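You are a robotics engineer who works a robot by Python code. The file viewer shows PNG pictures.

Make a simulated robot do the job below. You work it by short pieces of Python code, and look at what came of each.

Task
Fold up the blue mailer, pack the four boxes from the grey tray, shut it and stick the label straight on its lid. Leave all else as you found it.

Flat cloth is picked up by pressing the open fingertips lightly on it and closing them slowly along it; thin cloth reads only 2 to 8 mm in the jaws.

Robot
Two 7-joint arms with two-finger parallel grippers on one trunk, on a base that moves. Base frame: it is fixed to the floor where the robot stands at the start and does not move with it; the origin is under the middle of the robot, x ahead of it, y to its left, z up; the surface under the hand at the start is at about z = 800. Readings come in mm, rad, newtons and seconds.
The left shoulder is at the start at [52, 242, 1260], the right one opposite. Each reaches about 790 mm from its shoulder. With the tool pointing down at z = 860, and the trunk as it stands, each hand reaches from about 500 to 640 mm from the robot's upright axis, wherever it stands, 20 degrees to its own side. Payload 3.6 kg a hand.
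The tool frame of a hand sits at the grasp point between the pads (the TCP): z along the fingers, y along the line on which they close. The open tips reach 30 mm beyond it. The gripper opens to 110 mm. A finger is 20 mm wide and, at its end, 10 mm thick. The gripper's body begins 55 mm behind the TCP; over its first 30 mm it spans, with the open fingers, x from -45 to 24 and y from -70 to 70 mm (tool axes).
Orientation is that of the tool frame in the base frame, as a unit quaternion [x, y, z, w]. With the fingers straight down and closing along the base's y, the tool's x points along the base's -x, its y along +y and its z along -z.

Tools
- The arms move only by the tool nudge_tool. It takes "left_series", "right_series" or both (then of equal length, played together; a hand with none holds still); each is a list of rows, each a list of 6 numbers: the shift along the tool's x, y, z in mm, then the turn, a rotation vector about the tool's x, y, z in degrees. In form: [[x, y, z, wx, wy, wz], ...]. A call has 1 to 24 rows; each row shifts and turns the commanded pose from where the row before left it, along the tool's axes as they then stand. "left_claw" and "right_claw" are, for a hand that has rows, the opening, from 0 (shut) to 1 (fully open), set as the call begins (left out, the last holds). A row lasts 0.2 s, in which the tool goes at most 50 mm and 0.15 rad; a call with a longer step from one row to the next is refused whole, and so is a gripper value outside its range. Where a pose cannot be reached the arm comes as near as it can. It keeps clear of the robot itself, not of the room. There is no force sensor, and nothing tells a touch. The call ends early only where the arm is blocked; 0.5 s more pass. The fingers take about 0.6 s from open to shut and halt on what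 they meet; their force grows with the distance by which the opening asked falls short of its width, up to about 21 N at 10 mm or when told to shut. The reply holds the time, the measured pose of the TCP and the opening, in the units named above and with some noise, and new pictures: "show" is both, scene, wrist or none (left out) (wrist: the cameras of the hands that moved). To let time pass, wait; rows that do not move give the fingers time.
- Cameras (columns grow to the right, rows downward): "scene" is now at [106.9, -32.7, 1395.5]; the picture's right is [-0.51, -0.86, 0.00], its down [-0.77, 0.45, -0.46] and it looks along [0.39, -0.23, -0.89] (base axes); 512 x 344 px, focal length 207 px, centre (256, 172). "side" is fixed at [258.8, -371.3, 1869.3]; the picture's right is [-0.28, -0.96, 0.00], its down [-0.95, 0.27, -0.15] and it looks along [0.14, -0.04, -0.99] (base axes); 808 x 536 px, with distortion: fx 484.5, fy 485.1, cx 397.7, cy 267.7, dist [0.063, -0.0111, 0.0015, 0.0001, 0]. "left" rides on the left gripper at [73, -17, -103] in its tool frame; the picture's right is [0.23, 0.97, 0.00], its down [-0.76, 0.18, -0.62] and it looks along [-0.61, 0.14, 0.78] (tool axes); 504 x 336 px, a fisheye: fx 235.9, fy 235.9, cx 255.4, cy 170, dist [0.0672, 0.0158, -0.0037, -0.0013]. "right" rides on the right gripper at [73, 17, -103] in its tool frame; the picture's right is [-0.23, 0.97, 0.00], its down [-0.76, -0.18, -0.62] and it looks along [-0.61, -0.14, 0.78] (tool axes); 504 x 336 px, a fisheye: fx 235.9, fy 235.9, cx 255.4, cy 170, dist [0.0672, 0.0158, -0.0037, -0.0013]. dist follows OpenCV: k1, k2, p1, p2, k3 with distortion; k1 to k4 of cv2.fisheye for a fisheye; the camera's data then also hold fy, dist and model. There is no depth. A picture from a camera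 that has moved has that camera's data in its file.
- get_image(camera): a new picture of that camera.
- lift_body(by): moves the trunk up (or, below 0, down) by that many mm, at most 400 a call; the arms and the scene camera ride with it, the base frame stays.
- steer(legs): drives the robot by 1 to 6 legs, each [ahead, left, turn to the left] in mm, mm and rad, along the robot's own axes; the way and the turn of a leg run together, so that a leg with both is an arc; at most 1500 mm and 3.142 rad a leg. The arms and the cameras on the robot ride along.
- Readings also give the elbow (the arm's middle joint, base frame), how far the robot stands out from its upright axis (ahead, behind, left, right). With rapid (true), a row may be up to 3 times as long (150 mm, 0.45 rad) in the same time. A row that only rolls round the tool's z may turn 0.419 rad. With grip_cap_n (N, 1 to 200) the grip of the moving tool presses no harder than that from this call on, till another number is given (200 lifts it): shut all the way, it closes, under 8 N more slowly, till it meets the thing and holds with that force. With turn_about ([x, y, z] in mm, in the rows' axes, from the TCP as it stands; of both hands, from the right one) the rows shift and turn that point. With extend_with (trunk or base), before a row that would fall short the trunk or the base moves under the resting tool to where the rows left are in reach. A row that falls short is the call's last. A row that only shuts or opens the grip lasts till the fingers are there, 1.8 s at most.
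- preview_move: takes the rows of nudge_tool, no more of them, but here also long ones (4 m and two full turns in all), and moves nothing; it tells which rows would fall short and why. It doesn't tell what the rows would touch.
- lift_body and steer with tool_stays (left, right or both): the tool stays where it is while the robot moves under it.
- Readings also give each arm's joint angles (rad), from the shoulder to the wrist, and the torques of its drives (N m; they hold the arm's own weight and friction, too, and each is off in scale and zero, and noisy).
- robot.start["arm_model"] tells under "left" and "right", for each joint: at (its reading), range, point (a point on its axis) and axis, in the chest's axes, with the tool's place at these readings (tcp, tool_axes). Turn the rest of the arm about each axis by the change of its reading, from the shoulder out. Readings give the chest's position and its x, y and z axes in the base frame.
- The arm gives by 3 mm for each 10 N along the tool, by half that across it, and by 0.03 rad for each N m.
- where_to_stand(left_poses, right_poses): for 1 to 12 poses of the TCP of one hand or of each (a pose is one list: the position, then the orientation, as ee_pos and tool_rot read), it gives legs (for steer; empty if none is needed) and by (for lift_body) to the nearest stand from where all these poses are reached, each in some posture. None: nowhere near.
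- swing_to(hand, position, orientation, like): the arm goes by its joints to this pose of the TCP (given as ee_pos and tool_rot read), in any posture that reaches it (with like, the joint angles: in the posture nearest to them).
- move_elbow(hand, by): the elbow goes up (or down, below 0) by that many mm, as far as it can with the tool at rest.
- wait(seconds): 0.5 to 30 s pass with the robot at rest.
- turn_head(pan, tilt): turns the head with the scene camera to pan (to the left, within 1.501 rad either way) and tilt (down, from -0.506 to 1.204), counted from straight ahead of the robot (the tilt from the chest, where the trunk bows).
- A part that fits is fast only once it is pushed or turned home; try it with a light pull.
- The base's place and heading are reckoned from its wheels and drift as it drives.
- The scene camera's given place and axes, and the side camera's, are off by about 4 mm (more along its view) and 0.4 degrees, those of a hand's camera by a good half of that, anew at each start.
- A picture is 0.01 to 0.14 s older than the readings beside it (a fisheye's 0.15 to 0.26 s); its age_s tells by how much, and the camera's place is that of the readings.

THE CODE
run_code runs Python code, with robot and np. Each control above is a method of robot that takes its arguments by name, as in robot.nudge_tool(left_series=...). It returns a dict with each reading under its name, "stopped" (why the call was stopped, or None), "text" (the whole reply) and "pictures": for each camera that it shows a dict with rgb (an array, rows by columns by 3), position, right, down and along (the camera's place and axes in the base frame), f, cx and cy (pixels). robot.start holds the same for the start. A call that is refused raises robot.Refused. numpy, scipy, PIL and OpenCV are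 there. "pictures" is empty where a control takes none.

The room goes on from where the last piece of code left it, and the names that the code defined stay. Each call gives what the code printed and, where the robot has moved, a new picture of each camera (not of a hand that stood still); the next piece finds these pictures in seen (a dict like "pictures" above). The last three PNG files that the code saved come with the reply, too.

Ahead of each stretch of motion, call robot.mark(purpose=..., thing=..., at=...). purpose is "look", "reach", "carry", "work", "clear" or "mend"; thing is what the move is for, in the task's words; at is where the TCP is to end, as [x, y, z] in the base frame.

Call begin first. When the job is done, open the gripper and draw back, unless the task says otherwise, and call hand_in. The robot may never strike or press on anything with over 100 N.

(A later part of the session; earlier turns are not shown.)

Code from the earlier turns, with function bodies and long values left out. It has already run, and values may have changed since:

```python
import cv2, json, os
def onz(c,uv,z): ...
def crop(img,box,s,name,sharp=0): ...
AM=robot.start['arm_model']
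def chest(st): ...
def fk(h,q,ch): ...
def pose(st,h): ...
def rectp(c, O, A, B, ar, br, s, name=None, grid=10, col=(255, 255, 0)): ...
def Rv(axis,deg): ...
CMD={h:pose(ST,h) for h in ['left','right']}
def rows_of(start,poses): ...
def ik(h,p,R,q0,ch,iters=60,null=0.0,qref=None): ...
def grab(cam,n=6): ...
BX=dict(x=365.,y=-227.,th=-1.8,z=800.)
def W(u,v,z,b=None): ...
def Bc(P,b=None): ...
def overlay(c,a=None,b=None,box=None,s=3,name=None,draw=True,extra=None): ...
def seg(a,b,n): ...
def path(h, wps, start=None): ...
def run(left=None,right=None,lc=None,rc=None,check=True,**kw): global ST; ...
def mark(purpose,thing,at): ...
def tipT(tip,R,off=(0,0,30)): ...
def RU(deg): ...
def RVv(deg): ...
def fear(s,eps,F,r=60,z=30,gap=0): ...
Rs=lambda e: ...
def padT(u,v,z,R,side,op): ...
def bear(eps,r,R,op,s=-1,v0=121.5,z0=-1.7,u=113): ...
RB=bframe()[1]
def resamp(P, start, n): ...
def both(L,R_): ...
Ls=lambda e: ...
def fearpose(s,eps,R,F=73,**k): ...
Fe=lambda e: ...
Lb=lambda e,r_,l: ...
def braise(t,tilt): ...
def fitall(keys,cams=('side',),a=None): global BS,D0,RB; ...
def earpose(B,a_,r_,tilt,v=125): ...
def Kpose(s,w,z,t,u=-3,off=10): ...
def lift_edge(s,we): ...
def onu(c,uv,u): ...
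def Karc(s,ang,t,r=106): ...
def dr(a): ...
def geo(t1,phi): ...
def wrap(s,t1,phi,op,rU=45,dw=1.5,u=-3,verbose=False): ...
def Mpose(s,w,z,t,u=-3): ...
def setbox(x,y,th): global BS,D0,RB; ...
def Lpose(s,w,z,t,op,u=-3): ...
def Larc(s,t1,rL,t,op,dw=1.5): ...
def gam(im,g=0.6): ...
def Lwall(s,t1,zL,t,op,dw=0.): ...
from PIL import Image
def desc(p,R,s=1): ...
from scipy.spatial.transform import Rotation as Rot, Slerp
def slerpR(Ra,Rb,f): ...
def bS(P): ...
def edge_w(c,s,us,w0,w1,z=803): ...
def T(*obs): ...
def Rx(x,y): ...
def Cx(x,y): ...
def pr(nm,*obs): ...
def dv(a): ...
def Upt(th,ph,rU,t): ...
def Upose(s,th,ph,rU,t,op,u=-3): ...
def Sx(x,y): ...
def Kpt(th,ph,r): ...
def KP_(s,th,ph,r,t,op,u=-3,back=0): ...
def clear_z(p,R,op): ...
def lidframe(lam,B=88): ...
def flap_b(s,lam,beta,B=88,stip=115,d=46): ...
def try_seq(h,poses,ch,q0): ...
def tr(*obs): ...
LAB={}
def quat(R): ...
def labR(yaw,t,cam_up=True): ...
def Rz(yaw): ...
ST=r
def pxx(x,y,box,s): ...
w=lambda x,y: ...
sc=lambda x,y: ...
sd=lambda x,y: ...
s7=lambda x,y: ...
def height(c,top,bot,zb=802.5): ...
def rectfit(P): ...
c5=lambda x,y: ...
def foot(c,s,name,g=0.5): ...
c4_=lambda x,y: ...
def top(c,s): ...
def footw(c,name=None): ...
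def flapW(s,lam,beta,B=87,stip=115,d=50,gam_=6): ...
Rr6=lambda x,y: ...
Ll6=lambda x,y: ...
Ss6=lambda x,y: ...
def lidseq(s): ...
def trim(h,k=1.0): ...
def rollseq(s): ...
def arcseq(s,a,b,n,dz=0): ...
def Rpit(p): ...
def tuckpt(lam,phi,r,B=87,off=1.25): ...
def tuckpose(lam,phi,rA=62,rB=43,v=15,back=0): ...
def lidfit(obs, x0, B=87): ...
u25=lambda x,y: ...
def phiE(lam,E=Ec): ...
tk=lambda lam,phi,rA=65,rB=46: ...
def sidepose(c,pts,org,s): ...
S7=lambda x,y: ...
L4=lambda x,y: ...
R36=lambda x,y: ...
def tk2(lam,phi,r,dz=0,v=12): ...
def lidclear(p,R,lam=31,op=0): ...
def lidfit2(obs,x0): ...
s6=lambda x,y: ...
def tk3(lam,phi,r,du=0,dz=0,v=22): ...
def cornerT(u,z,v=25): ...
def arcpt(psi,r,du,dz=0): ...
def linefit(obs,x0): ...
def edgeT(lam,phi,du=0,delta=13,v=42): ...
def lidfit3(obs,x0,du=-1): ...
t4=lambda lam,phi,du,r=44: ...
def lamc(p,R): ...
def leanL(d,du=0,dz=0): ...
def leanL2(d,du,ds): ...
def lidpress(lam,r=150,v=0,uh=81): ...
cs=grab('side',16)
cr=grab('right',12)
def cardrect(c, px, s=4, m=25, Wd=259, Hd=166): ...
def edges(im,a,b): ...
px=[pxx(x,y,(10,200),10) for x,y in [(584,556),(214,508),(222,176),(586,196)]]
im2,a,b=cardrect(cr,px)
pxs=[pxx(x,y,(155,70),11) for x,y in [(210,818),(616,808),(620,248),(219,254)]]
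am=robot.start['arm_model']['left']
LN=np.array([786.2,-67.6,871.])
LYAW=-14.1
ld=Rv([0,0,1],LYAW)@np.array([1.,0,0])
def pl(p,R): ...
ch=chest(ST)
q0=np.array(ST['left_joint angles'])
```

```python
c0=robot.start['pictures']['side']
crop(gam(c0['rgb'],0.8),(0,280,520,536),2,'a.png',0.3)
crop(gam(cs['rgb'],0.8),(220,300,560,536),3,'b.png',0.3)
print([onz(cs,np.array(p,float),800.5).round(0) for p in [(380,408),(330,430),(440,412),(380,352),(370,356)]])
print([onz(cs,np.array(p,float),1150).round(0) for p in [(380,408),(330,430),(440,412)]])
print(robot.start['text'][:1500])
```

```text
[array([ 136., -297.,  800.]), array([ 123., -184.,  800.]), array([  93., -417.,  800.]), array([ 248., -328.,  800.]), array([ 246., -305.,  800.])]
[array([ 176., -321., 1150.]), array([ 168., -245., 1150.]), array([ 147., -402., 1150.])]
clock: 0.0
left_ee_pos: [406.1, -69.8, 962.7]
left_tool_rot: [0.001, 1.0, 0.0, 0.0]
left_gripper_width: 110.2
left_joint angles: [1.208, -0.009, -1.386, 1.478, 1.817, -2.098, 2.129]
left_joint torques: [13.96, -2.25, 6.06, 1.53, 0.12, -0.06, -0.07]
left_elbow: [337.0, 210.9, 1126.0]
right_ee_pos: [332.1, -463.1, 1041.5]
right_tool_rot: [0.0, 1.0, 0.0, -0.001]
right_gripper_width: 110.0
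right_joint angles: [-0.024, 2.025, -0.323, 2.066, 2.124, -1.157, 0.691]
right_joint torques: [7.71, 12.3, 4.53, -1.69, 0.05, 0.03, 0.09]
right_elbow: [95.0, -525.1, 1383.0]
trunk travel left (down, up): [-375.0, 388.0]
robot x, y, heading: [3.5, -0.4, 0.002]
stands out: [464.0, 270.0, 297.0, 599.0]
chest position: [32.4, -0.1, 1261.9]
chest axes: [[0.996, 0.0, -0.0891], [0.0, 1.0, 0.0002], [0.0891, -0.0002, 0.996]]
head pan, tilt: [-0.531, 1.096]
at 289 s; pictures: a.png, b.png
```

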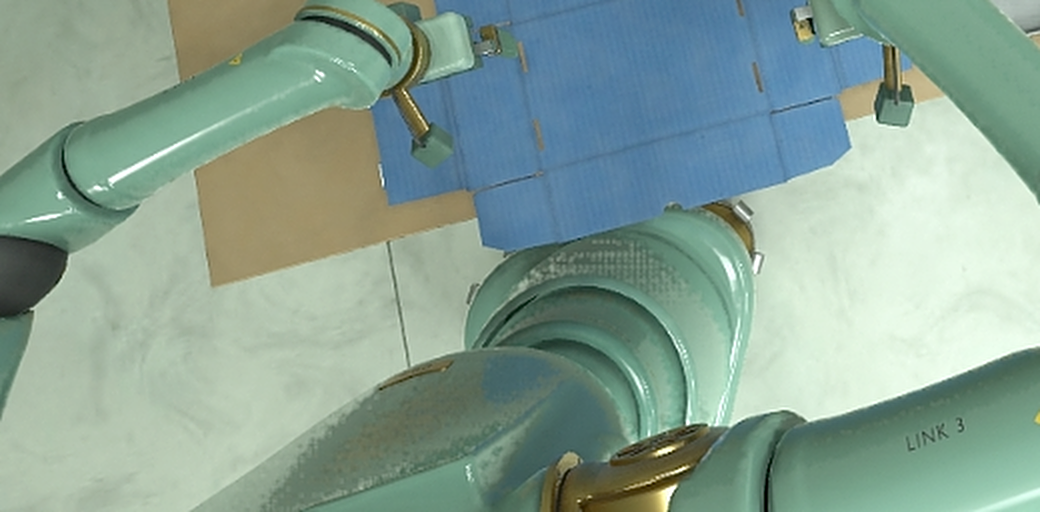

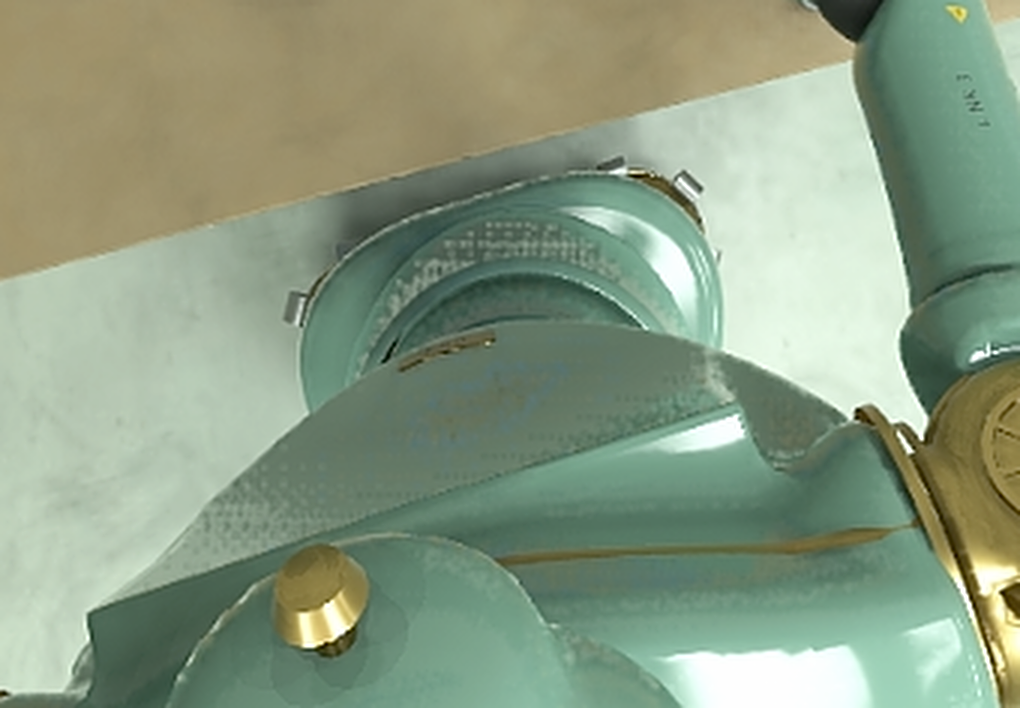

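```python
def standch(rot,dz,dx=0,dy=0):
    c,A=chest(ST); b=np.array([1.7,-284.2,0]); Q=Rv([0,0,1],np.degrees(rot))
    return b+Q@(c-b)+[dx,dy,dz],Q@A
t=9
Rp=labR(LYAW,7); Rq=labR(BX['th'],t)
Lp=[(tipT(LN-120*ld+[0,0,3],Rp),Rp),(tipT(LN+20*ld,Rp),Rp),(tipT(LN-10*ld+[0,0,40],Rp),Rp),(tipT(W(-39,-21.5,130),Rq),Rq),(tipT(W(-39,-21.5,92),Rq),Rq),(tipT(W(-75,-21.5,95),Rq),Rq)]
Rr=Rpit(70)
Rpz=[(tipT(W(48,-21.5,76),Rr),Rr),(tipT(W(-45,-21.5,76),Rr),Rr)]
r=robot.where_to_stand(left_poses=[pl(*a) for a in Lp],right_poses=[pl(*a) for a in Rpz]); print(r['text'])
r=robot.where_to_stand(left_poses=[pl(*a) for a in Lp]); print(r['text'])
def follow(h,P,q,ch,n=8,show=True):
    out=[]
    for a,b in zip(P[:-1],P[1:]):
        for p,R in seg(a,b,n): q,ep,er=ik(h,p,R,q,ch,40,0.05)
        pts=fk(h,q,ch)[2]
        if show: print('   ',q.round(2),round(ep,1),round(er,3),'elbow',pts[3].round(0),'j6',pts[5].round(0))
    return q
for rot,dz in [(-0.262,-200),(-0.3,-220),(-0.35,-180)]:
    print(rot,dz); chh=standch(rot,dz)
    q=follow('left',[CMD['left'],Lp[0]],np.array(ST['left_joint angles']),chest(ST))
    follow('left',[Lp[0]]+Lp,q,chh)
    follow('right',[CMD['right']]+Rpz,np.array(ST['right_joint angles']),chh)
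```

```text
legs: [[-75.0, 0.0, 0.0]]
by: -300.0
legs: [[0.0, 0.0, -0.524]]
by: -100.0
-0.262 -200
    [ 0.63  0.52 -0.9   1.07 -1.74 -0.34  1.18] 0.0 0.0 elbow [ 209.   94. 1026.] j6 [458.  15. 901.]
    [ 0.33  1.2  -0.52  1.93 -0.2  -0.62  0.14] 0.0 0.0 elbow [237. 198. 941.] j6 [458.  15. 901.]
    [ 0.86  0.84 -0.77  1.32 -0.01 -0.35 -0.31] 0.0 0.0 elbow [332. 104. 913.] j6 [594. -19. 898.]
    [ 0.83  0.96 -0.74  1.54  0.16 -0.49 -0.34] 0.0 0.0 elbow [316. 135. 929.] j6 [565. -12. 938.]
    [ 0.57 -0.1  -0.95  1.98 -0.31 -2.15  0.03] 0.0 0.0 elbow [ 249. -158.  793.] j6 [ 281. -388.  965.]
    [ 0.5  -0.07 -0.97  1.93 -0.39 -2.06  0.07] 0.0 0.0 elbow [ 232. -144.  781.] j6 [ 281. -389.  927.]
    [ 0.42 -0.12 -1.02  1.98 -0.47 -2.09  0.05] 0.0 0.0 elbow [ 206. -154.  774.] j6 [ 246. -394.  930.]
    [ 1.46 -0.15 -1.12  1.04  1.56 -1.93  1.25] 0.0 0.0 elbow [ 298. -537. 1011.] j6 [ 507. -351. 1084.]
    [ 1.51  0.11 -1.32  1.61  1.78 -1.99  1.65] 0.0 0.0 elbow [ 287. -617. 1020.] j6 [ 415. -366. 1084.]
-0.3 -220
    [ 0.63  0.52 -0.9   1.07 -1.74 -0.34  1.18] 0.0 0.0 elbow [ 209.   94. 1026.] j6 [458.  15. 901.]
    [ 0.28  1.32 -0.49  2.   -0.19 -0.67  0.27] 0.0 0.0 elbow [247. 206. 955.] j6 [458.  15. 901.]
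    [ 0.84  0.92 -0.75  1.4   0.07 -0.41 -0.32] 0.0 0.0 elbow [337. 113. 904.] j6 [594. -19. 898.]
    [ 0.8   1.04 -0.69  1.6   0.23 -0.54 -0.34] 0.0 0.0 elbow [320. 142. 921.] j6 [565. -12. 938.]
    [ 0.61 -0.09 -0.93  2.03 -0.25 -2.24  0.03] 0.0 0.0 elbow [ 264. -167.  779.] j6 [ 281. -388.  965.]
    [ 0.51 -0.07 -0.94  1.99 -0.36 -2.12  0.05] 0.0 0.0 elbow [ 244. -153.  764.] j6 [ 281. -388.  927.]
    [ 0.44 -0.13 -0.99  2.03 -0.45 -2.15  0.02] 0.0 0.0 elbow [ 217. -165.  757.] j6 [ 246. -394.  930.]
    [ 1.51 -0.23 -1.09  0.95  1.57 -1.94  1.21] 0.0 0.0 elbow [ 290. -526. 1007.] j6 [ 507. -351. 1084.]
    [ 1.56  0.06 -1.31  1.55  1.83 -1.99  1.62] 0.0 0.0 elbow [ 280. -613. 1015.] j6 [ 415. -366. 1084.]
-0.35 -180
    [ 0.63  0.52 -0.9   1.07 -1.74 -0.34  1.18] 0.0 0.0 elbow [ 209.   94. 1026.] j6 [458.  15. 901.]
    [ 0.01  1.29 -0.31  1.96 -0.4  -0.67  0.43] 0.0 0.0 elbow [250. 199. 982.] j6 [458.  15. 901.]
    [ 0.68  0.93 -0.64  1.38 -0.17 -0.35 -0.15] 0.0 0.0 elbow [335. 107. 926.] j6 [594. -19. 898.]
    [ 0.61  1.06 -0.59  1.6   0.02 -0.48 -0.19] 0.0 0.0 elbow [318. 139. 947.] j6 [565. -12. 938.]
    [ 0.49 -0.04 -0.91  2.03 -0.37 -2.14  0.05] 0.0 0.0 elbow [ 248. -154.  799.] j6 [ 281. -388.  965.]
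    [ 0.43 -0.   -0.92  1.97 -0.44 -2.06  0.11] 0.0 0.0 elbow [ 234. -138.  790.] j6 [ 281. -389.  927.]
    [ 0.36 -0.06 -0.98  2.01 -0.51 -2.1   0.1 ] 0.0 0.0 elbow [ 209. -147.  784.] j6 [ 246. -394.  930.]
    [ 1.41 -0.32 -1.04  0.86  1.4  -1.87  1.09] 0.0 0.0 elbow [ 274. -511. 1022.] j6 [ 507. -351. 1084.]
    [ 1.4  -0.02 -1.24  1.51  1.67 -2.03  1.55] 0.0 0.0 elbow [ 263. -600. 1006.] j6 [ 415. -366. 1084.]
at 289 s; pictures: scene, side
```

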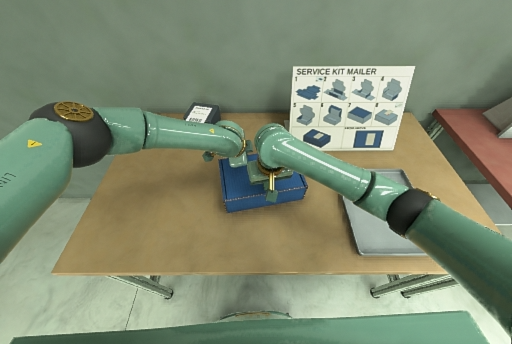

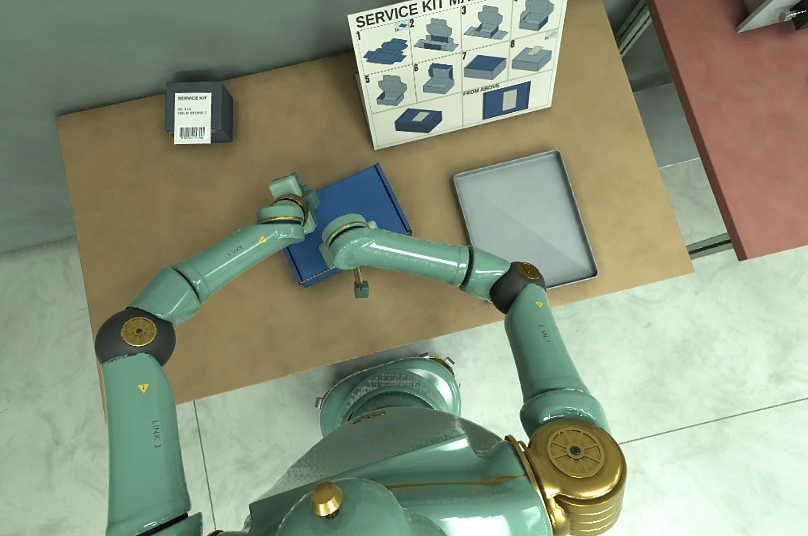

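```python
def emu(P,dx,dy,rot,dz=0):
    b=np.array([1.7,-284.2,0]); Q=Rv([0,0,1],-np.degrees(rot))
    return [(b+Q@(p-b-[dx,dy,dz]),Q@R) for p,R in P]
def wts(L=None,Rr_=None):
    kw={}
    if L: kw['left_poses']=[pl(*a) for a in L]
    if Rr_: kw['right_poses']=[pl(*a) for a in Rr_]
    return robot.where_to_stand(**kw)['text'].replace('\n',' ')
print('pick')
for s in [(70,0,-0.3),(80,0,-0.3),(90,0,-0.2),(100,0,-0.2),(60,0,-0.4),(80,0,-0.4),(110,0,0,-50),(80,0,-0.2,-50)]:
    q,ep,er=ik('left',*Lp[1],np.array([0.86,0.5,-0.77,1.0,-0.5,-0.35,0.3]),standch(s[2],s[3] if len(s)>3 else 0,s[0],s[1]),200,0.02)
    print(s,wts(emu(Lp[:3],*s)),q.round(2),round(ep,1))
print('place')
for s in [(0,0,0),(-50,0,0),(0,-80,0),(-50,-80,0),(0,-140,0),(-50,-140,0),(0,-80,-0.3),(0,-140,-0.3),(30,-140,-0.3),(-40,-140,-0.3),(0,-200,-0.3)]:
    print(s,'L',wts(emu(Lp[3:],*s)),'| R',wts(None,emu(Rpz,*s)))
```

```text
pick
(70, 0, -0.3) legs: [] by: -100.0 [ 0.42  0.62 -0.52  1.08 -1.76 -0.32  1.13] 0.0
(80, 0, -0.3) legs: [] by: -100.0 [ 0.37  0.62 -0.47  1.14 -1.73 -0.3   1.06] 0.0
(90, 0, -0.2) legs: [] by: -100.0 [ 0.49  0.55 -0.62  1.08 -1.75 -0.31  1.08] 0.0
(100, 0, -0.2) legs: [] by: -100.0 [ 0.44  0.55 -0.56  1.13 -1.73 -0.28  1.01] 0.0
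(60, 0, -0.4) legs: [] by: -100.0 [ 0.3   0.69 -0.41  1.14 -1.7  -0.34  1.13] 0.0
(80, 0, -0.4) legs: [] by: -100.0 [ 0.22  0.7  -0.37  1.24 -1.58 -0.36  1.  ] 0.0
(110, 0, 0, -50) legs: [] by: -100.0 [ 0.61  0.41 -0.66  1.16 -1.16 -0.14  0.3 ] 0.0
(80, 0, -0.2, -50) legs: [] by: -100.0 [ 0.48  0.6  -0.54  1.25 -1.13 -0.22  0.41] 0.0
place
(0, 0, 0) L legs: [[0.0, -75.0, 0.0]] by: 0.0 | R legs: [] by: -100.0
(-50, 0, 0) L legs: [[75.0, -75.0, 0.0]] by: 0.0 | R legs: [] by: -200.0
(0, -80, 0) L legs: [] by: 0.0 | R legs: [] by: -200.0
(-50, -80, 0) L legs: [[0.0, -75.0, 0.0]] by: 0.0 | R legs: [[0.0, 0.0, 0.262]] by: -100.0
(0, -140, 0) L legs: [] by: 0.0 | R legs: [] by: -300.0
(-50, -140, 0) L legs: [] by: 0.0 | R legs: [[0.0, 0.0, 0.262]] by: -200.0
(0, -80, -0.3) L legs: [] by: 0.0 | R legs: [[0.0, 0.0, 0.262]] by: -200.0
(0, -140, -0.3) L legs: [] by: 0.0 | R legs: [[75.0, 150.0, 0.0]] by: 0.0
(30, -140, -0.3) L legs: [] by: 0.0 | R legs: [[75.0, 150.0, 0.0]] by: 0.0
(-40, -140, -0.3) L legs: [] by: 0.0 | R legs: [[150.0, 150.0, 0.0]] by: -100.0
(0, -200, -0.3) L legs: [] by: 0.0 | R legs: [[75.0, 225.0, 0.0]] by: 0.0
at 289 s; pictures: scene, side
```

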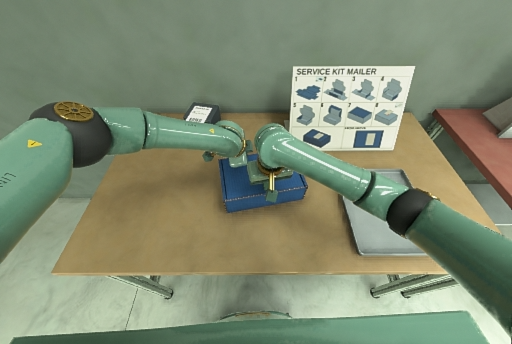

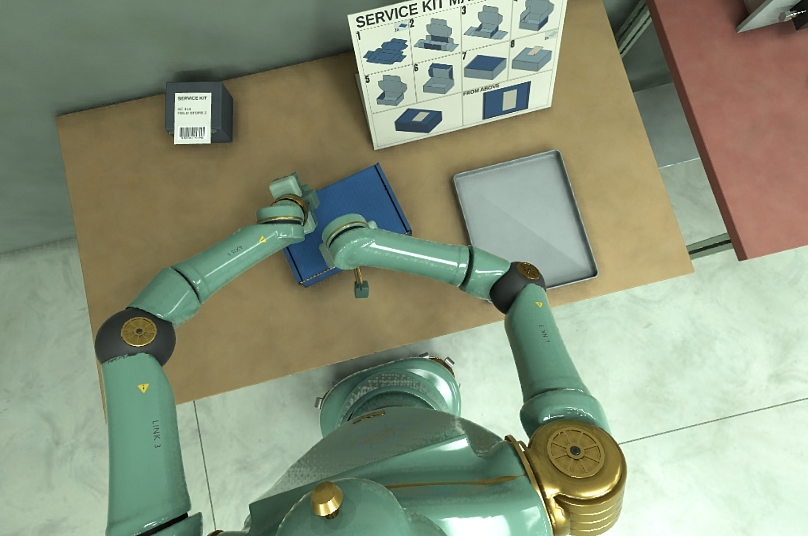

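```python
def prv(h,P,n=3):
    pts=[]; cur=CMD[h]
    for i,b in enumerate(P):
        pts+=seg(cur,b,6 if i==0 else n); cur=b
    return robot.preview_move(**{h+'_series':rows_of(CMD[h],pts[:24])})['text'].replace('\n',' ')[:400]
up=(CMD['left'][0]+[0,20,70],CMD['left'][1])
for s in [(70,0,-0.3),(60,0,-0.25),(70,0,-0.2)]:
    print('pick',s,prv('left',[up]+emu(Lp[:3],*s)))
mid=(np.array([540,-60,950.]),labR(-5,10))
for s in [(0,0,0),(10,-60,0),(10,-80,0),(30,-80,0),(10,-120,0),(10,-80,-0.15)]:
    print('place',s,prv('left',[up]+emu([mid]+Lp[3:],*s)))
    for pit in (70,55):
        Rr=Rpit(pit); Rpz=[(tipT(W(48,-21.5,76),Rr),Rr),(tipT(W(-45,-21.5,76),Rr),Rr)]
        print('      R',pit,prv('right',emu(Rpz,*s)))
```

```text
pick (70, 0, -0.3) every row is in reach
pick (60, 0, -0.25) every row is in reach
pick (70, 0, -0.2) every row is in reach
place (0, 0, 0) every row is in reach
      R 70 every row is in reach
      R 55 every row is in reach
place (10, -60, 0) every row is in reach
      R 70 right hand would fall short: row 3, 4, 5, 6 (row 3: the arm would meet the other arm; short by 10.0 mm and 0.017 rad; another posture of the arm reaches the last pose; with extend_with the robot looks for a place from which the rows are in reach)
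      R 55 right hand would fall short: row 5, 6 (row 5: the arm would meet the other arm; short by 12.0 mm and 0.052 rad; another posture of the arm reaches the last pose; with extend_with the robot looks for a place from which the rows are in reach)
place (10, -80, 0) every row is in reach
      R 70 right hand would fall short: row 3, 4, 5, 6 (row 3: the arm would meet the other arm; short by 21.0 mm and 0.035 rad; another posture of the arm reaches the last pose; with extend_with the robot looks for a place from which the rows are in reach)
      R 55 right hand would fall short: row 3, 4, 5, 6 (row 3: the arm would meet the other arm; short by 8.0 mm and 0.035 rad; another posture of the arm reaches the last pose; with extend_with the robot looks for a place from which the rows are in reach)
place (30, -80, 0) every row is in reach
      R 70 right hand would fall short: row 3, 4, 5, 6 (row 3: the arm would meet the other arm; short by 17.0 mm and 0.035 rad; another posture of the arm reaches the last pose; with extend_with the robot looks for a place from which the rows are in reach)
      R 55 right hand would fall short: row 4, 5, 6 (row 4: the arm would meet the other arm; short by 15.0 mm and 0.07 rad; another posture of the arm reaches the last pose; with extend_with the robot looks for a place from which the rows are in reach)
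place (10, -120, 0) every row is in reach
      R 70 right hand would fall short: row 2, 3, 4, 5, 6 (row 2: the arm would meet the other arm; short by 17.0 mm and 0.017 rad; the last pose is in reach with the trunk moved by 50.0 mm; with extend_with the robot looks for a place from which the rows are in reach)
      R 55 right hand would fall short: row 2, 3, 4, 5, 6 (row 2: the arm would meet the other arm; short by 12.0 mm and 0.035 rad; another posture of the arm reaches the last pose; with extend_with the robot looks for a place from which the rows are in reach)
place (10, -80, -0.15) every row is in reach
      R 70 right hand would fall short: row 2, 3, 4, 5, 6 (row 2: the arm would meet the other arm; short by 30.0 mm and 0.035 rad; another posture of the arm reaches the last pose; with extend_with the robot looks for a place from which the rows are in reach)
      R 55 right hand would fall short: row 2, 3, 4, 5, 6 (row 2: the arm would meet the other arm; short by 10.0 mm and 0.017 rad; another posture of the arm reaches the last pose; with extend_with the robot looks for a place from which the rows are in reach)
at 289 s; pictures: scene, side
```

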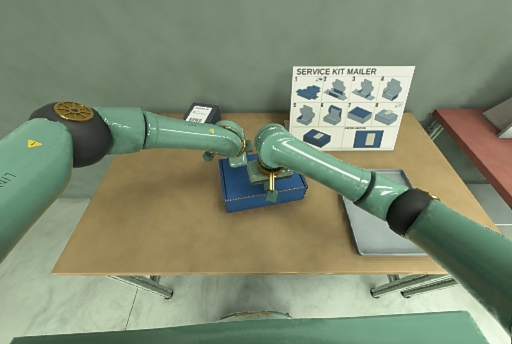

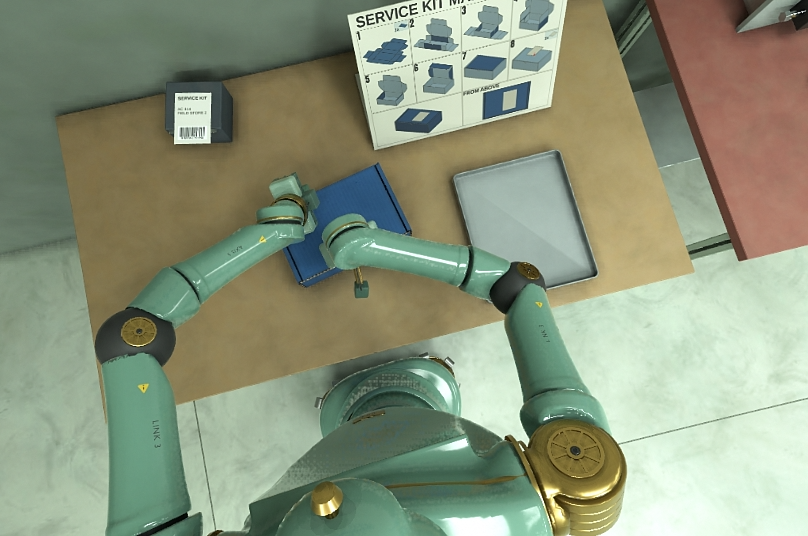

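```python
for s in [(70,0,-0.2),(50,0,-0.25),(30,0,-0.35),(10,0,-0.45),(60,-50,-0.3),(90,0,-0.1),(100,0,0),(40,0,-0.2,-60),(10,0,-0.3,-70)]:
    chh=standch(s[2],s[3] if len(s)>3 else 0,s[0],s[1])
    print(s,'| pick',prv('left',[up]+emu(Lp[:3],*s))[:120],'| place',prv('left',[up]+emu([mid]+Lp[3:],*s))[:160])
    o=[]
    for pit in (70,55,45):
        Rr=Rpit(pit); q,ep,er=ik('right',tipT(W(48,-21.5,76),Rr),Rr,np.array(ST['right_joint angles']),chh,100,0.02); o.append((pit,round(q[3],2),round(ep,1)))
    q,ep,er=ik('left',*Lp[1],np.array([0.86,0.5,-0.77,1.0,-0.5,-0.35,0.3]),chh,200,0.02)
    print('      right',o,'left pick q4',round(q[3],2),round(ep,1))
```

```text
(70, 0, -0.2) | pick every row is in reach | place every row is in reach
      right [(70, np.float64(1.37), np.float64(0.0)), (55, np.float64(1.57), np.float64(0.0)), (45, np.float64(1.64), np.float64(0.0))] left pick q4 0.95 0.0
(50, 0, -0.25) | pick every row is in reach | place every row is in reach
      right [(70, np.float64(1.19), np.float64(0.0)), (55, np.float64(1.42), np.float64(0.0)), (45, np.float64(1.5), np.float64(0.0))] left pick q4 0.89 0.0
(30, 0, -0.35) | pick every row is in reach | place every row is in reach
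      right [(70, np.float64(0.87), np.float64(0.0)), (55, np.float64(1.18), np.float64(0.0)), (45, np.float64(1.29), np.float64(0.0))] left pick q4 0.89 0.0
(10, 0, -0.45) | pick every row is in reach | place every row is in reach
      right [(70, np.float64(0.49), np.float64(64.7)), (55, np.float64(0.88), np.float64(0.0)), (45, np.float64(1.03), np.float64(0.0))] left pick q4 0.88 0.0
(60, -50, -0.3) | pick every row is in reach | place every row is in reach
      right [(70, np.float64(1.03), np.float64(0.0)), (55, np.float64(1.29), np.float64(0.0)), (45, np.float64(1.38), np.float64(0.0))] left pick q4 0.97 0.0
(90, 0, -0.1) | pick every row is in reach | place every row is in reach
      right [(70, np.float64(1.59), np.float64(0.0)), (55, np.float64(1.75), np.float64(0.0)), (45, np.float64(1.8), np.float64(0.0))] left pick q4 0.94 0.0
(100, 0, 0) | pick every row is in reach | place every row is in reach
      right [(70, np.float64(1.74), np.float64(0.0)), (55, np.float64(1.88), np.float64(0.0)), (45, np.float64(1.92), np.float64(0.0))] left pick q4 0.84 0.0
(40, 0, -0.2, -60) | pick every row is in reach | place every row is in reach
      right [(70, np.float64(1.31), np.float64(0.0)), (55, np.float64(1.55), np.float64(0.0)), (45, np.float64(1.65), np.float64(0.0))] left pick q4 1.05 0.0
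(10, 0, -0.3, -70) | pick every row is in reach | place every row is in reach
      right [(70, np.float64(0.96), np.float64(0.0)), (55, np.float64(1.28), np.float64(0.0)), (45, np.float64(1.41), np.float64(0.0))] left pick q4 1.04 0.0
at 289 s; pictures: scene, side
```

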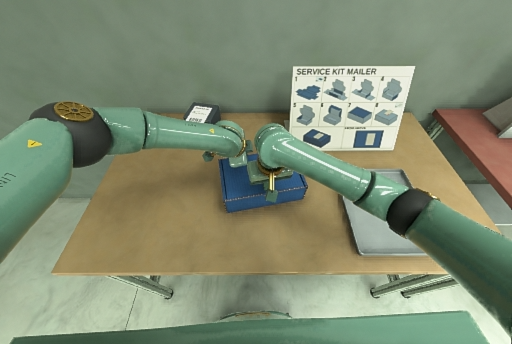

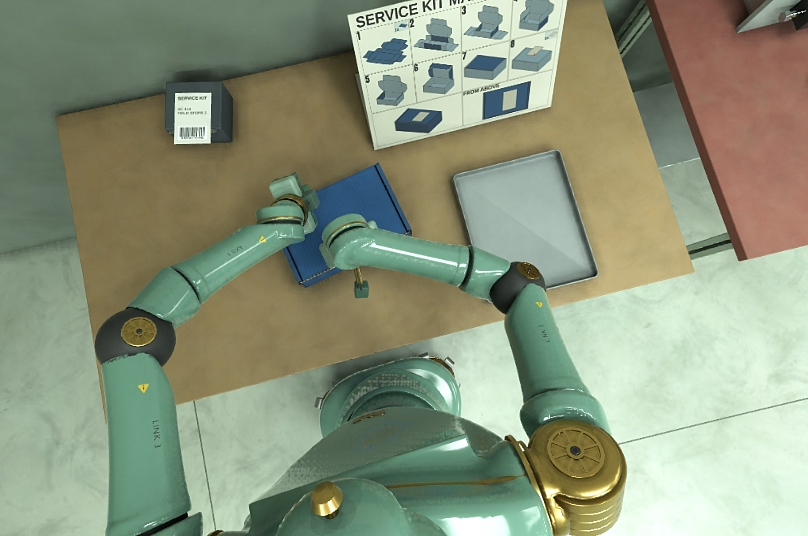

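```python
s=(55,-25,-0.27)
Lpm=[(tipT(LN+40*ld,Rp),Rp)]; Lqm=[(tipT(W(-39,-21.5,92),Rq),Rq),(tipT(W(-110,-21.5,100),Rq),Rq)]
print(prv('left',[up]+emu(Lp[:1]+Lpm,*s)),'|',prv('left',[up]+emu([mid]+Lqm,*s)))
pL0,RL0=CMD['left']
Rp=labR(LYAW,7)
pre=(tipT(LN-150*ld+[0,0,12],Rp),Rp)
wl=[(pL0-22*RL0[:,2]+RB@[4,0,4],RL0,14),(pL0-22*RL0[:,2]+RB@[4,25,36],slerpR(RL0,Rp,0.12),25),(W(80,190,150),slerpR(RL0,Rp,0.62),40),(*pre,35)]
PL=path('left',wl)
bp=[(x,y,z) for x in(-24,24) for y in(-62,62) for z in(-55,-85,-110)]+[(x,y,30) for x in(-10,10) for y in(-28,28)]+[(73+a,-17+b,-103+c) for a in(-20,20) for b in(-20,20) for c in(-20,20)]
def boxclear(p,R,pts=bp):
    m=1e9
    for q in pts:
        b=Bc(p+R@np.array(q,float)); d=np.maximum([abs(b[0])-83,abs(b[1])-130,b[2]-79],0); m=min(m,np.linalg.norm(d),b[2])
    return round(m,0)
print(len(PL),[boxclear(*a) for a in PL])
Rr=Rpit(60); rdy=(tipT(W(20,-190,150),Rr),Rr)
PRr=path('right',[(*cornerT(-50.3,95,0),10),(*cornerT(-45,130,-25),25),(*rdy,30)])
print(len(PRr),robot.preview_move(left_series=rows_of(CMD['left'],PL[:24]),right_series=rows_of(CMD['right'],(PRr+[PRr[-1]]*24)[:len(PL[:24])]))['text'])
mark('work','press the lid of the blue mailer home',lidpress(-2)[0])
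run(right=path('right',[(*lidpress(-1),3),(*lidpress(-2),3)]))
cr=grab('right',10)
a=cv2.resize(gam(cr['rgb'],0.7)[115:185,80:150],None,fx=7,fy=7,interpolation=cv2.INTER_CUBIC)
b=cv2.resize(gam(cr['rgb'],0.7)[45:115,390:460],None,fx=7,fy=7,interpolation=cv2.INTER_CUBIC)
c=cv2.resize(gam(cr['rgb'],0.7)[65:135,220:290],None,fx=7,fy=7,interpolation=cv2.INTER_CUBIC)
Image.fromarray(np.hstack([a,c,b])).save('b.png')
```

```text
every row is in reach | every row is in reach
12 [np.float64(0.0), np.float64(0.0), np.float64(9.0), np.float64(24.0), np.float64(26.0), np.float64(28.0), np.float64(35.0), np.float64(54.0), np.float64(71.0), np.float64(73.0), np.float64(51.0), np.float64(31.0)]
10 every row is in reach
right box [-64.5  -0.3 106. ] err [ 0.3 -0.3  1.5] [-0.1 -0.1 -0.2] w 0.0 q [ 0.9   0.28 -1.1   1.63  1.39 -2.05  1.6 ]
at 290 s; pictures: scene, side, b.png
```

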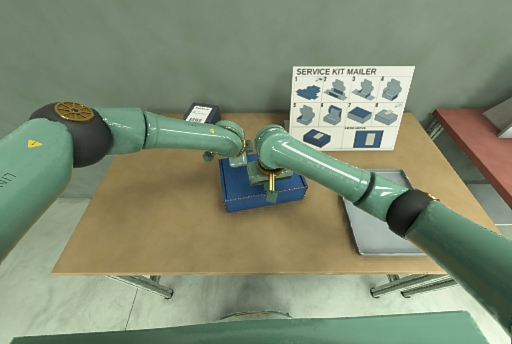

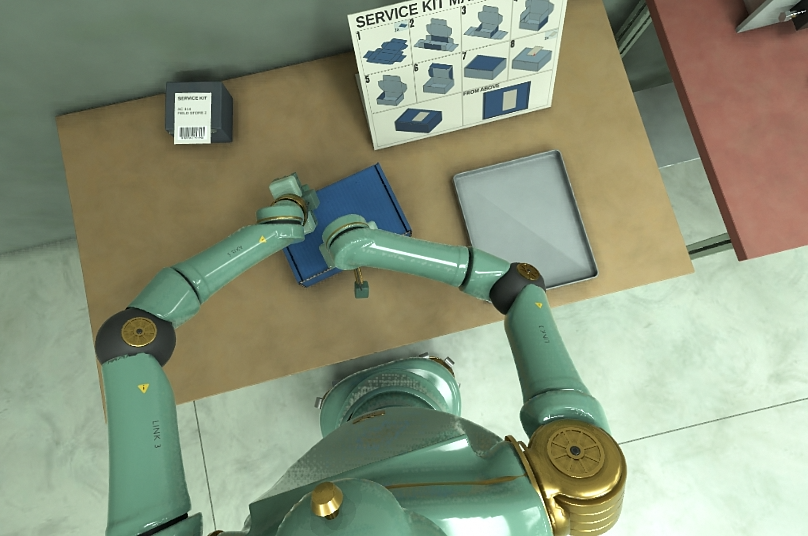

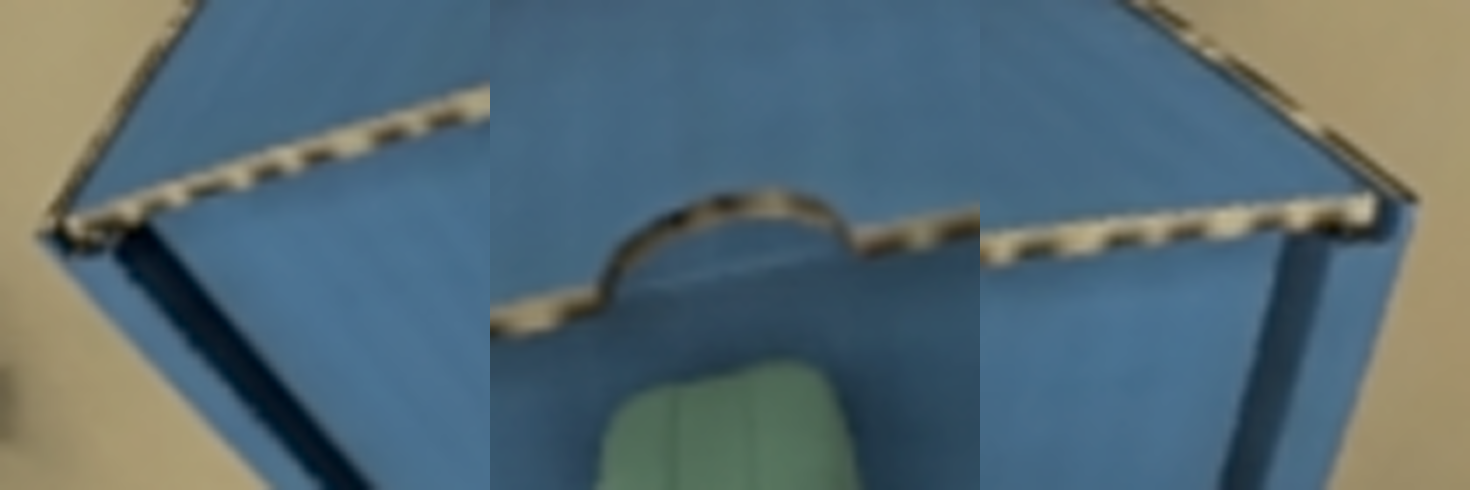

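```python
PRr=path('right',[(*cornerT(-50.3,92,0),10),(*cornerT(-45,130,-25),25),(*rdy,30)])
mark('reach','the label',pre[0])
run(**both(PL,PRr))
cs=grab('side',12); cc=grab('scene',8); cl=grab('left',8)
crop(cs['rgb'],(250,140,440,310),5,'a.png',0.4)
crop(cc['rgb'],(205,140,325,225),8,'c.png',0.4)
crop(gam(cl['rgb'],0.8),(100,0,400,220),4,'b.png',0.4)
print(ST['left_elbow'],ST['right_elbow'])
```

```text
left box [129.1 285.8  84.8] err [-0.8  1.6 -0.9] [ 0.2  0.3 -0.2] w 0.0 q [ 1.16  0.69 -2.    1.27 -0.82 -0.96  1.34]
right box [   4.8 -192.7  177.6] err [ 0.2 -2.7  1.6] [-0.2 -0.   0.1] w 0.0 q [ 0.86  0.67 -0.8   1.73  1.2  -1.66  1.06]
[269.4, 140.7, 1122.3] [247.9, -702.6, 1086.9]
at 293 s; pictures: scene, right, left, side, a.png, c.png, b.png
```

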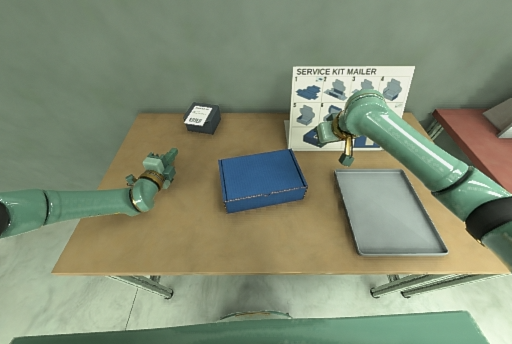

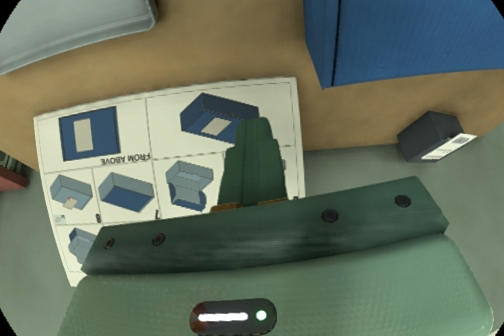

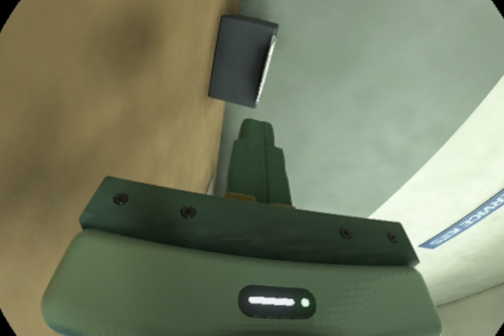

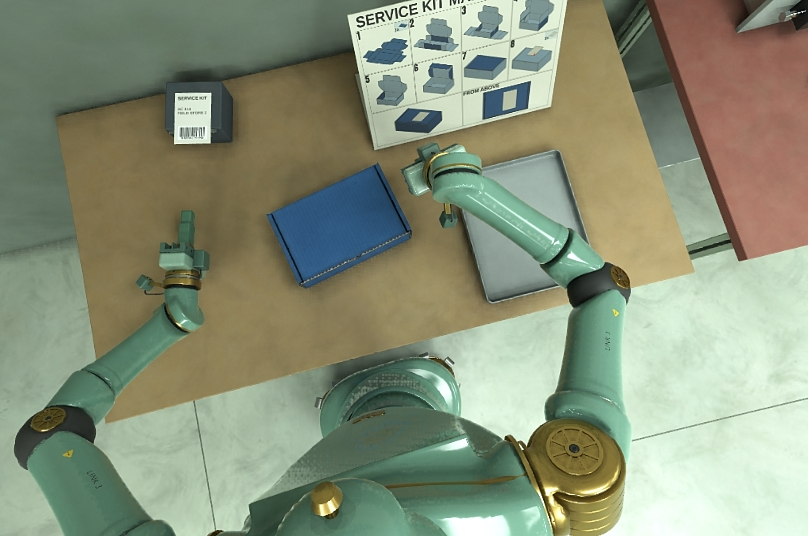

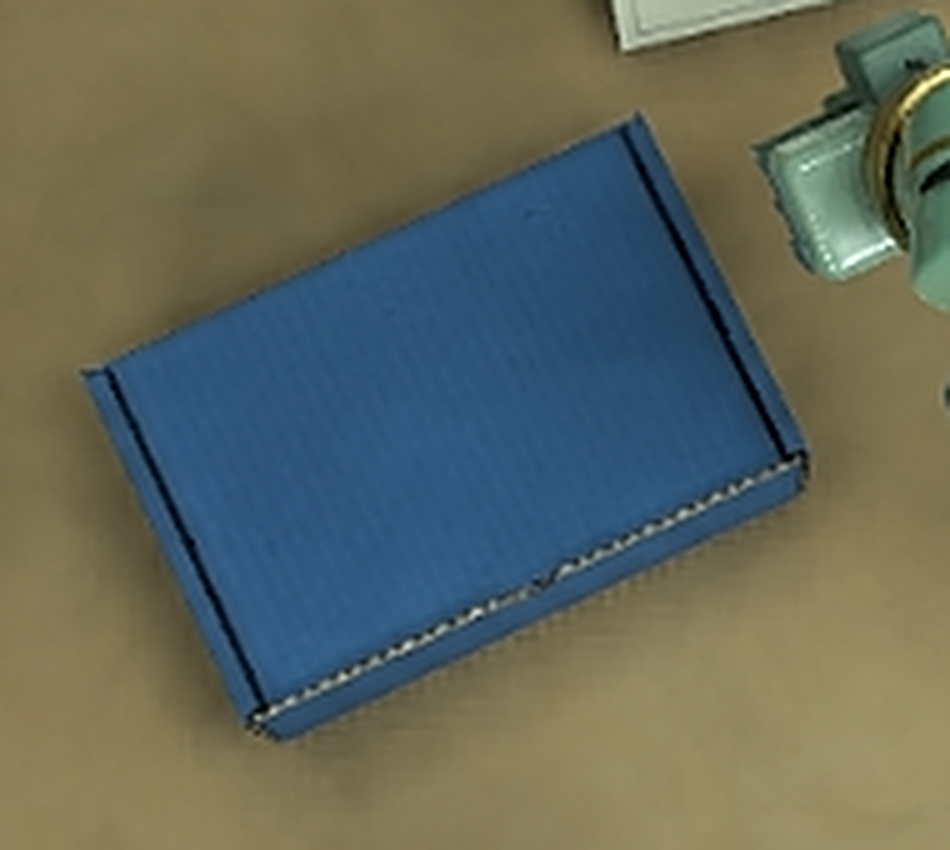

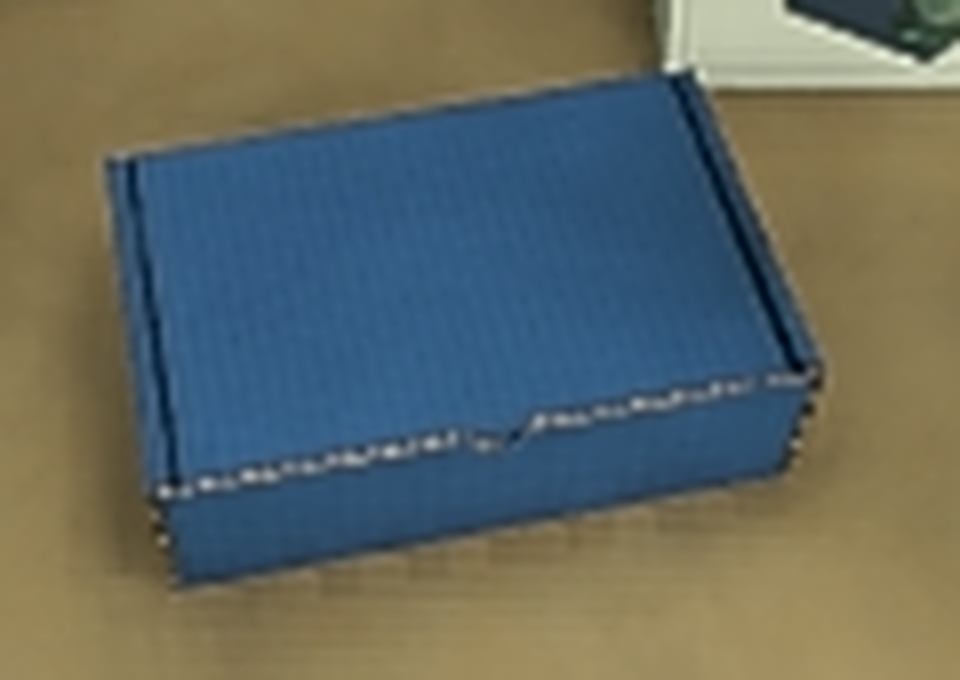

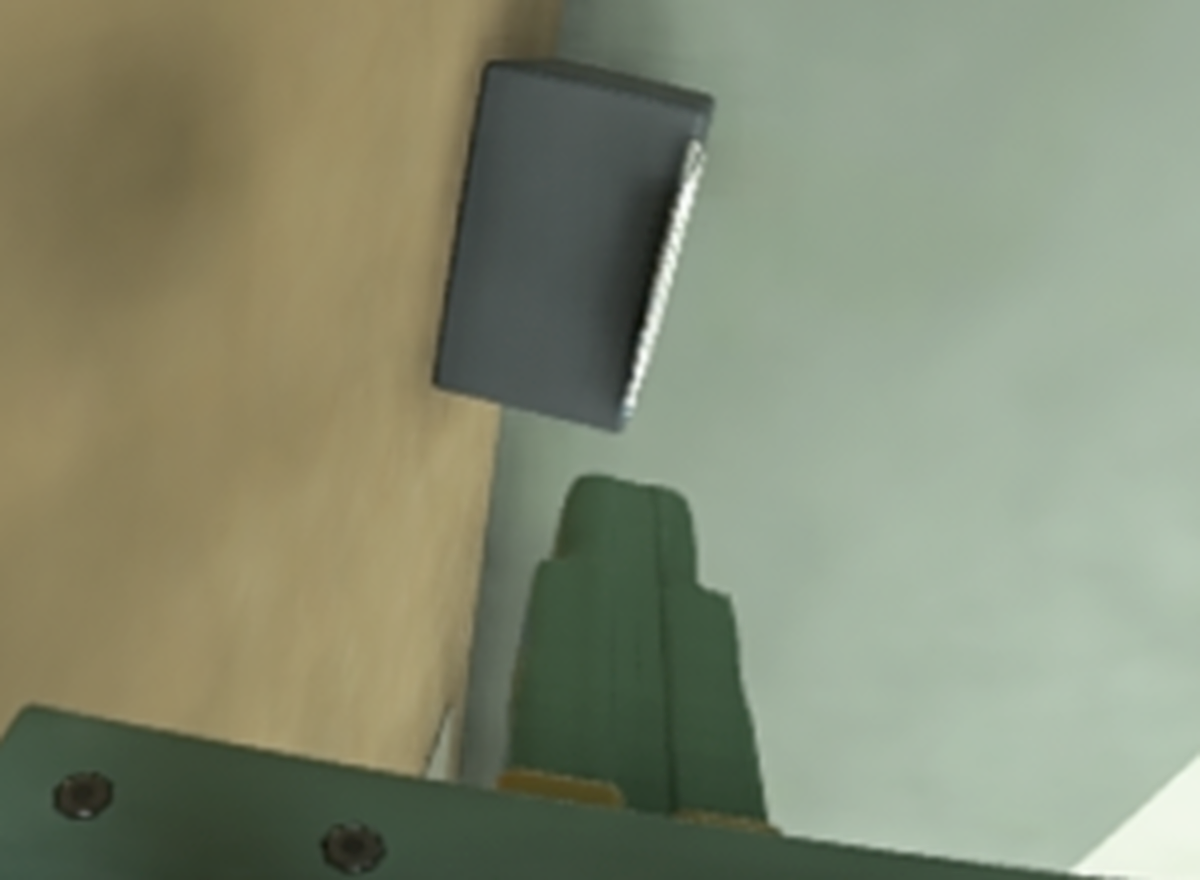

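```python
def boxfit(c,z=78):
    s=4; im=rectp(c,W(0,0,z),-RB[:,1],RB[:,0],(-150,150),(-105,105),s,grid=0)
    g=im.astype(float); a=np.arange(-150,150,1/s); b=np.arange(105,-105,-1/s)
    lum=g.sum(2); bl=g[...,2]-g[...,0]
    out={}
    for nm,a0 in (('gapL',-119.5),('gapR',119.5)):
        pts=[]
        for u in np.arange(-66,67,4):
            row=lum[np.abs(b-u)<2].mean(0); m=np.abs(a-a0)<6; w=np.clip(np.median(row[np.abs(a-a0*0.88)<4])*0.8-row[m],0,None)
            if w.sum()>0: pts.append((u,(a[m]*w).sum()/w.sum()))
        pts=np.array(pts); k=np.polyfit(pts[:,0],pts[:,1],1); out[nm]=(round(-k[1],2),round(-np.degrees(k[0]),2))
    pts=[]
    for v in np.arange(-108,109,4):
        col=bl[:,np.abs(a-v)<2].mean(1); m=np.abs(b-82)<9; d=np.abs(np.gradient(col))[m]; d=np.clip(d-0.4*d.max(),0,None); pts.append((v,(b[m]*d).sum()/d.sum()))
    pts=np.array(pts); k=np.polyfit(pts[:,0],pts[:,1],1); out['back']=(round(k[1],2),round(np.degrees(k[0]),2))
    pts=[]
    for v in [x for x in np.arange(-108,109,4) if abs(x)>20]:
        col=-bl[:,np.abs(a-v)<2].mean(1); m=np.abs(b+81)<7; d=col[m]-col[m].min(); d=np.clip(d-0.5*d.max(),0,None); pts.append((v,(b[m]*d).sum()/d.sum()))
    pts=np.array(pts); k=np.polyfit(pts[:,0],pts[:,1],1); out['front']=(round(k[1],2),round(np.degrees(k[0]),2))
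    return im,out
im,o=boxfit(cs); print(o); Image.fromarray(im).save('a.png')
im,o=boxfit(cc); print(o)
cs_before,cc_before,cl_before=cs,cc,cl
pm,Rm=pose(ST,'left')
ex=[np.array([pm+Rm@np.array([x,10,z]) for x,z in [(-10,3),(10,3),(10,30),(-10,30)]])]
overlay(cs,box=(165,195,215,260),s=14,name='c.png',draw=False,extra=ex)
Q=np.array([[795.5,-30.1,871],[776.8,-105.1,871],[888.8,-132.8,871],[908,-57.8,871]])
overlay(dict(cl,rgb=gam(cl['rgb'],0.8)),box=(195,0,305,130),s=8,name='b.png',draw=False,extra=[Q])
```

```text
{'gapL': (np.float64(123.08), np.float64(0.51)), 'gapR': (np.float64(-115.85), np.float64(0.23)), 'back': (np.float64(82.24), np.float64(0.44)), 'front': (np.float64(-81.5), np.float64(0.48))}
{'gapL': (np.float64(122.96), np.float64(0.07)), 'gapR': (np.float64(-115.88), np.float64(-0.27)), 'back': (np.float64(78.84), np.float64(-0.19)), 'front': (np.float64(-84.39), np.float64(-0.04))}
at 293 s; pictures: a.png, c.png, b.png
```

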